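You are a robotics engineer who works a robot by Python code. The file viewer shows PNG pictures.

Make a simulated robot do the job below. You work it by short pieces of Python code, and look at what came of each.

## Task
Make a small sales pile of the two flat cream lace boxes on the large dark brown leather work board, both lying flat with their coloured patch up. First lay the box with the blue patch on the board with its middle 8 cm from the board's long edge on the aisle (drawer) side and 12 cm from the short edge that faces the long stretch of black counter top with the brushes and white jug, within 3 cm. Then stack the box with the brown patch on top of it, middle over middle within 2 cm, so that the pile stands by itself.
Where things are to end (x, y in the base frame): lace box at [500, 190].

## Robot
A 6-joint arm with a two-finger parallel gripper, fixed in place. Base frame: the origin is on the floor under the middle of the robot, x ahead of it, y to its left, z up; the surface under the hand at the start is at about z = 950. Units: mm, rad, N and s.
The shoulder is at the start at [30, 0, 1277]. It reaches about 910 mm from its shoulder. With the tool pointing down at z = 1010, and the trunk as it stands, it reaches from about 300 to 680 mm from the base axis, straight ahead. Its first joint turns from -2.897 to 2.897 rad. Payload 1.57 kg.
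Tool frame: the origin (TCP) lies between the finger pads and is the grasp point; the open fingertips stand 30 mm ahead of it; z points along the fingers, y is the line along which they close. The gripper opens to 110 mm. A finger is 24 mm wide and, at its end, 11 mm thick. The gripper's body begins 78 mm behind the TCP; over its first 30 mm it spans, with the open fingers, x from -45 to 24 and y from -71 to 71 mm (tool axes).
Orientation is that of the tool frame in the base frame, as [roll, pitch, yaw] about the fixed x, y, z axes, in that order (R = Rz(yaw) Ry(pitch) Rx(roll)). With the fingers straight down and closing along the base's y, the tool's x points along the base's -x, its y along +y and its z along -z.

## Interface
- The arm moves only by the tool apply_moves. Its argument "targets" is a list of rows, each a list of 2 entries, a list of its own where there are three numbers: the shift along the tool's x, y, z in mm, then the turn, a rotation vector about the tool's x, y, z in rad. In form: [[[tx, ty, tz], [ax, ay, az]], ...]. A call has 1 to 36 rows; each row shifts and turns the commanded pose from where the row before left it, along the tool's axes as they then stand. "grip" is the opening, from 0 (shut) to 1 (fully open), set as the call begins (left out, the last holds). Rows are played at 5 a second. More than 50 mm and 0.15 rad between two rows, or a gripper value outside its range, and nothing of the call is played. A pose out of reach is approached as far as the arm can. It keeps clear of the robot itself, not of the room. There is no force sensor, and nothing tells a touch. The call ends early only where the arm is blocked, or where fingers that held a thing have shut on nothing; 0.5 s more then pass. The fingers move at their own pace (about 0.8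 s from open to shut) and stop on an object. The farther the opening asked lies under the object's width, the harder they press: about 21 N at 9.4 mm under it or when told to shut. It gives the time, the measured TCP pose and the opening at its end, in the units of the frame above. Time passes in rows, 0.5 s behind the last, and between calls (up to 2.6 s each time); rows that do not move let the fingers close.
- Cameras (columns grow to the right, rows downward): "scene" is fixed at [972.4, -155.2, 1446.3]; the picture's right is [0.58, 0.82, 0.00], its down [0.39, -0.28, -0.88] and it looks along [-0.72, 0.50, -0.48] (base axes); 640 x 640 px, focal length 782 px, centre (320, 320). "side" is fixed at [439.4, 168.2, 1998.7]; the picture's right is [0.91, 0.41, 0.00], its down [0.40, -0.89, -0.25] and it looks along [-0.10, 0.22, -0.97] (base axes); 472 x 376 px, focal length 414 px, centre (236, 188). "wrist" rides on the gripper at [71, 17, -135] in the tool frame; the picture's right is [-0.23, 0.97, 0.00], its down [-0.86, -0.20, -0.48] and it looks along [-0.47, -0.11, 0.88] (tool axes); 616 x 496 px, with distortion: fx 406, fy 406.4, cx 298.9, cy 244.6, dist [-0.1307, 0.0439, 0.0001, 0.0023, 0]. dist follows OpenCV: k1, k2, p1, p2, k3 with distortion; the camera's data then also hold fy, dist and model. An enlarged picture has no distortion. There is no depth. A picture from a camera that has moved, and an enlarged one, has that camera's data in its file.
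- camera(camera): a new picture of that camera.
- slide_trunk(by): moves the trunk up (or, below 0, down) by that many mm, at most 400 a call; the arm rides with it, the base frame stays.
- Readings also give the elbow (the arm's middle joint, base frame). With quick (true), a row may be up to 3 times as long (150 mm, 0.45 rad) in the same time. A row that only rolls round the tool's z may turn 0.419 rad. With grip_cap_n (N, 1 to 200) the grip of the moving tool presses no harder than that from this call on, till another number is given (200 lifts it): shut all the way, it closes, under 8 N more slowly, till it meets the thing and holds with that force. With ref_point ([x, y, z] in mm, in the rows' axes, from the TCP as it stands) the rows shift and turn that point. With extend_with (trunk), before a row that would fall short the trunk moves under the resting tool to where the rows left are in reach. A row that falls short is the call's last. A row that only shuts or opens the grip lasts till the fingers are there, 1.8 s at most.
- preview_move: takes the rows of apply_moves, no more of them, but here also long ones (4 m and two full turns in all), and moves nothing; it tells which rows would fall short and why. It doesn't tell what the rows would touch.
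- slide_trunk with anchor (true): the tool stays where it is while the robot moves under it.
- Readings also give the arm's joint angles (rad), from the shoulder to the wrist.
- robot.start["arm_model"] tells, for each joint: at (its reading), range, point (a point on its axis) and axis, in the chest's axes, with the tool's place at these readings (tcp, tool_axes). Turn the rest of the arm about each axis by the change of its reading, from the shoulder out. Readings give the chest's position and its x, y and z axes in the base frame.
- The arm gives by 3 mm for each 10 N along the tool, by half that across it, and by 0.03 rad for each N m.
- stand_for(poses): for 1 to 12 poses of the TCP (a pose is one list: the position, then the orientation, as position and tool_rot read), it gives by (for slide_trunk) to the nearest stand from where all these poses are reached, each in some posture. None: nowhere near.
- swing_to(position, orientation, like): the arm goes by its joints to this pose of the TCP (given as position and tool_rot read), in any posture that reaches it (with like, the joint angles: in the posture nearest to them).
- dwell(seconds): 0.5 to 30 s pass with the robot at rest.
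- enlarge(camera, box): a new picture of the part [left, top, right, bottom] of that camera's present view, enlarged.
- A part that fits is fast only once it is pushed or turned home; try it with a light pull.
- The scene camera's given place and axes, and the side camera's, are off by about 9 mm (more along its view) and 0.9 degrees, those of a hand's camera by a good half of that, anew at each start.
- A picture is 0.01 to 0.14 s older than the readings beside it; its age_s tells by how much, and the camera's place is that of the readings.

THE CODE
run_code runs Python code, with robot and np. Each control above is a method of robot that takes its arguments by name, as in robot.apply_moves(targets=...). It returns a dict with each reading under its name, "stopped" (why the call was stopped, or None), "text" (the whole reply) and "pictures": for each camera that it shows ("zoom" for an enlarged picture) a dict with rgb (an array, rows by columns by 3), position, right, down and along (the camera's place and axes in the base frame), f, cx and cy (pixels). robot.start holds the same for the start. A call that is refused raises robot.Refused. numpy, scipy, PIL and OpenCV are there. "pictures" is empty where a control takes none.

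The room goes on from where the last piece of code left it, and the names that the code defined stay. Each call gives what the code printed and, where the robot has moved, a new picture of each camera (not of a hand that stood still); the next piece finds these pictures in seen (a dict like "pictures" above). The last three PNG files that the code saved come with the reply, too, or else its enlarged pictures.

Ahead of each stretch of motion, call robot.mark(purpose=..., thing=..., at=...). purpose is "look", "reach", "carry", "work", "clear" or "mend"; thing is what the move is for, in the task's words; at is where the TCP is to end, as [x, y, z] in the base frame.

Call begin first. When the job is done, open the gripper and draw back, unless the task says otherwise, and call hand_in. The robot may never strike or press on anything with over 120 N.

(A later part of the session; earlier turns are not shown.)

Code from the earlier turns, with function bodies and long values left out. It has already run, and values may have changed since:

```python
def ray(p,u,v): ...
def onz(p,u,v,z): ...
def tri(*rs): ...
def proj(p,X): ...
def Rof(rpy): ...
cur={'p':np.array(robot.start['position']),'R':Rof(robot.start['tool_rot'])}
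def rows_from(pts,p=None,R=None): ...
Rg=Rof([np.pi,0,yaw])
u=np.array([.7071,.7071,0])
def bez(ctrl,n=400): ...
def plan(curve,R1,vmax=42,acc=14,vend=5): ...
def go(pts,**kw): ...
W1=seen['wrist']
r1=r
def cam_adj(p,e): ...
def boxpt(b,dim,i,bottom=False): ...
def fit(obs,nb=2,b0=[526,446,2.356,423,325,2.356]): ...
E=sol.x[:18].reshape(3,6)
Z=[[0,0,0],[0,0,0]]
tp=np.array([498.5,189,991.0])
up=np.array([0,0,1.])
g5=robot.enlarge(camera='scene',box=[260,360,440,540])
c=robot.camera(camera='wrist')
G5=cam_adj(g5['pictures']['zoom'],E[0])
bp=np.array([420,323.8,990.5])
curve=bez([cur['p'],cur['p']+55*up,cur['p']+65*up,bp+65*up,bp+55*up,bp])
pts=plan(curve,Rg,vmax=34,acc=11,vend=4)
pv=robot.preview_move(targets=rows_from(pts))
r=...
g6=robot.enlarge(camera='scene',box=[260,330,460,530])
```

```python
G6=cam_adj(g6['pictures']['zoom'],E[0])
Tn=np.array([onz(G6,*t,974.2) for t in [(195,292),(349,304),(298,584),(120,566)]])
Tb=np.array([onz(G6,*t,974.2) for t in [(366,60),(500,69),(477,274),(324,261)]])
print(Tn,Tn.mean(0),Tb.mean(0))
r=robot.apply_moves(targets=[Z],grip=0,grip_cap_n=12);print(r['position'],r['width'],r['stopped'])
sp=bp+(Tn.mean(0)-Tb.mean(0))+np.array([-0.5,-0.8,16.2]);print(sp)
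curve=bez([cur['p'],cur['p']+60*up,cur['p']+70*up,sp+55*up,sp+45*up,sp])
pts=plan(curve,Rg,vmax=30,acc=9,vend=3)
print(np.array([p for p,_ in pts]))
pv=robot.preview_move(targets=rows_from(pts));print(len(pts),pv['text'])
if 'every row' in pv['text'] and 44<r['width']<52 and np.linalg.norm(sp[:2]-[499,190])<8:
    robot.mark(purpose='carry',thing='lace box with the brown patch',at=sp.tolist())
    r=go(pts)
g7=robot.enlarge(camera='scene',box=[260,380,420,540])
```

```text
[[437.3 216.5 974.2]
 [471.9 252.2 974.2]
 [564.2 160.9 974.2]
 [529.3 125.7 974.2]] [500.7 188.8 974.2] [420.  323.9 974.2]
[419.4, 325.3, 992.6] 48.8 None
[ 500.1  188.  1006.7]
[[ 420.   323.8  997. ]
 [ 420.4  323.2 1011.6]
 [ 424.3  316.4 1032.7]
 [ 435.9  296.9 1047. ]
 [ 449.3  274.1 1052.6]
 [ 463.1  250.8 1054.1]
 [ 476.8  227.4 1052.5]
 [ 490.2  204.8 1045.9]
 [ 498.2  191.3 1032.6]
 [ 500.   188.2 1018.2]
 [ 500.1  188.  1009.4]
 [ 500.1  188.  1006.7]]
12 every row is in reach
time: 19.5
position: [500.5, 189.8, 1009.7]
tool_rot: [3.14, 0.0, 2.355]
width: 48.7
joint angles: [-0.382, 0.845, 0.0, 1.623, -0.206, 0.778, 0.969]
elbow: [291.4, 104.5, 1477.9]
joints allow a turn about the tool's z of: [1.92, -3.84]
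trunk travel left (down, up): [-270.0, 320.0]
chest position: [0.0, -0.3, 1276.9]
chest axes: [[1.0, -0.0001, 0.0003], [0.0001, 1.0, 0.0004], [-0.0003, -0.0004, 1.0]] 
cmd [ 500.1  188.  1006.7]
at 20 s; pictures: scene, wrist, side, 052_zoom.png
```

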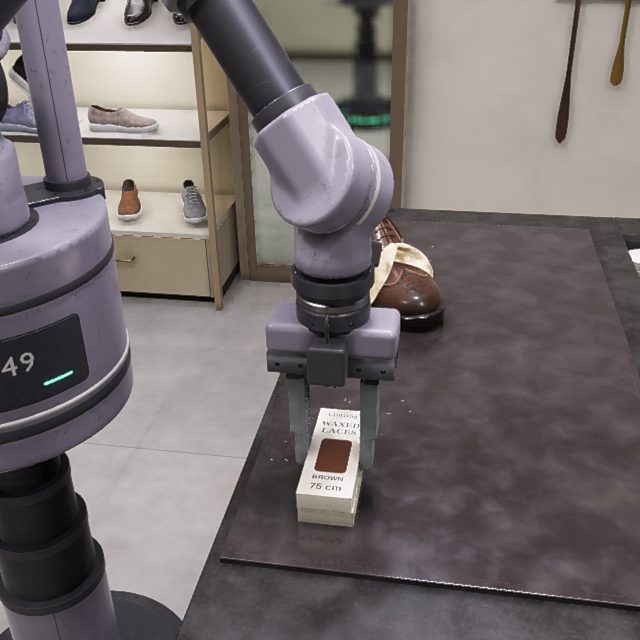

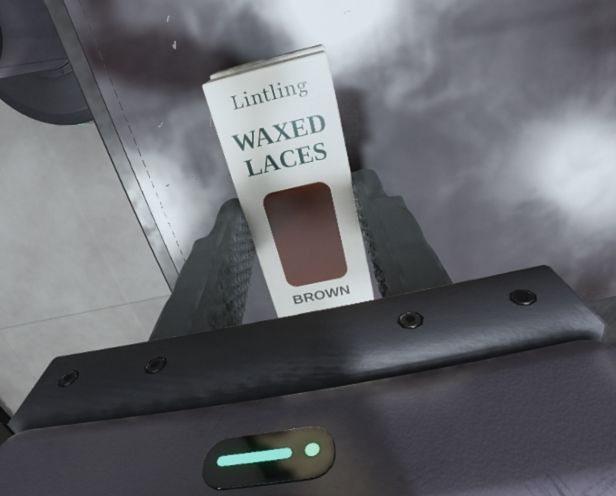

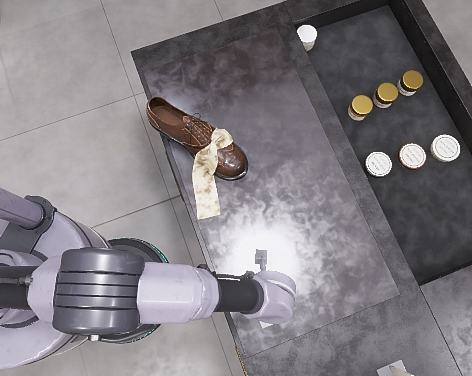

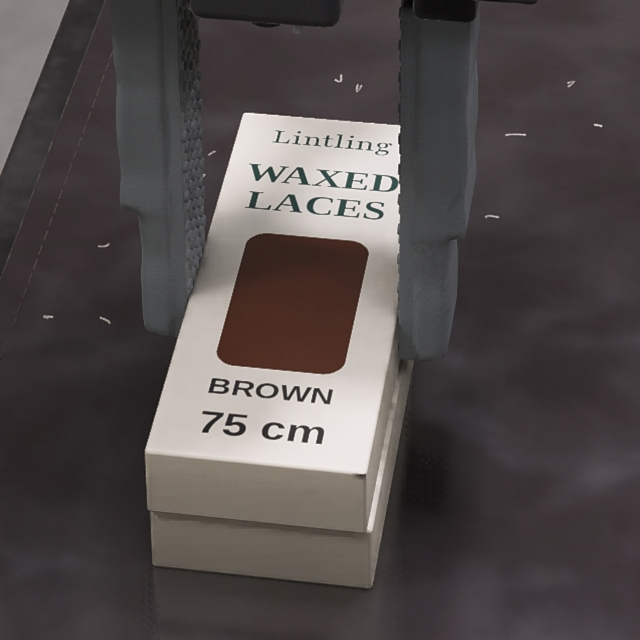

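```python
ep=cur['p']+150*up
robot.mark(purpose='clear',thing='lace box with the brown patch',at=ep.tolist())
r=robot.apply_moves(targets=[Z],grip=1.0);print(r['position'],r['width'],r['stopped'])
pts=plan(bez([cur['p'],ep]),Rg)
pv=robot.preview_move(targets=rows_from(pts));print(len(pts),pv['text'])
if 'every row' in pv['text'] and r['width']>70:
    r=go(pts)
g8=robot.enlarge(camera='scene',box=[260,380,420,540])
```

```text
[501.5, 189.0, 1006.2] 110.1 None
7 every row is in reach
time: 22.2
position: [502.1, 189.6, 1158.0]
tool_rot: [3.138, 0.0, 2.355]
width: 110.1
joint angles: [-0.38, 0.586, 0.0, 1.557, -0.319, 1.166, 0.85]
elbow: [234.8, 80.5, 1541.5]
joints allow a turn about the tool's z of: [2.094, -3.84]
trunk travel left (down, up): [-270.0, 320.0]
chest position: [0.2, 0.3, 1276.8]
chest axes: [[1.0, 0.0, 0.0001], [0.0, 1.0, 0.0], [-0.0001, 0.0, 1.0]] 
cmd [ 500.1  188.  1156.7]
at 22 s; pictures: scene, wrist, side, 057_zoom.png
```

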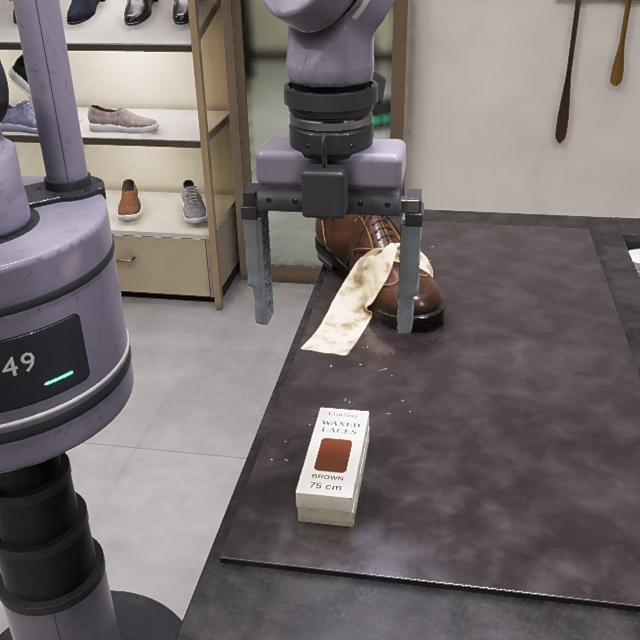

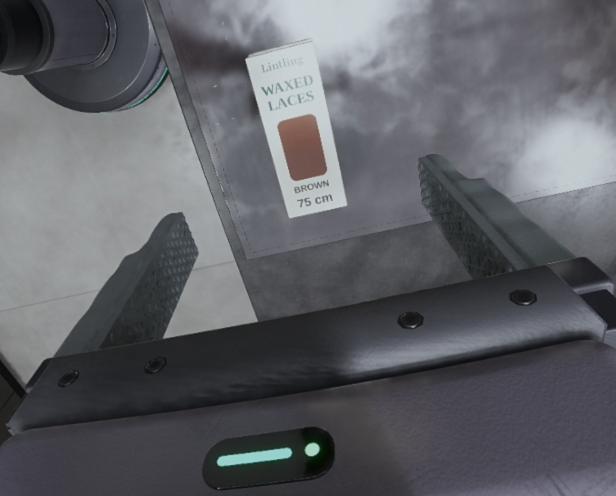

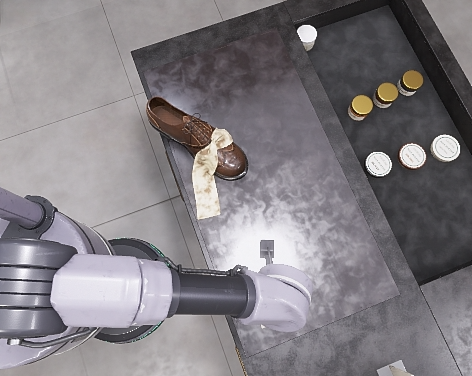

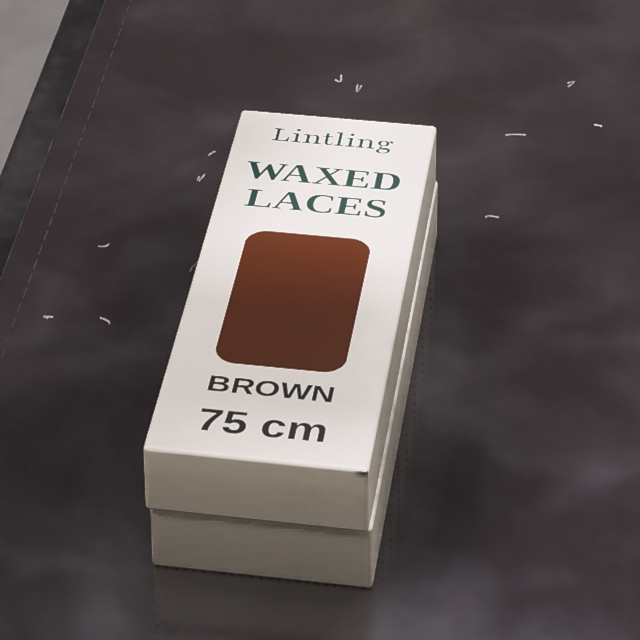

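```python
G8=cam_adj(g8['pictures']['zoom'],E[0])
Tt=np.array([onz(G8,*t,991.1) for t in [(242,110),(436,126),(369,473),(144,450)]])
print('top',Tt.mean(0),'blue',Tn.mean(0),'blue bottom corners now',[onz(G8,*t,957.2) for t in [(373,587),(153,564)]])
c0=np.array([525.5,47.4,0]);d=Tn.mean(0)-c0
print('from long edge',d@u,'from short edge',d@np.array([-.7071,.7071,0]))
```

```text
top [500.5 188.3 991.1] blue [500.7 188.8 974.2] blue bottom corners now [array([564. , 161.3, 957.2]), array([529. , 126. , 957.2])]
from long edge 82.44350912869247 from short edge 117.57648862572064
at 22 s; pictures: none, as the robot has not moved
```

Request:
hand_in()

```text
Handed in.
```

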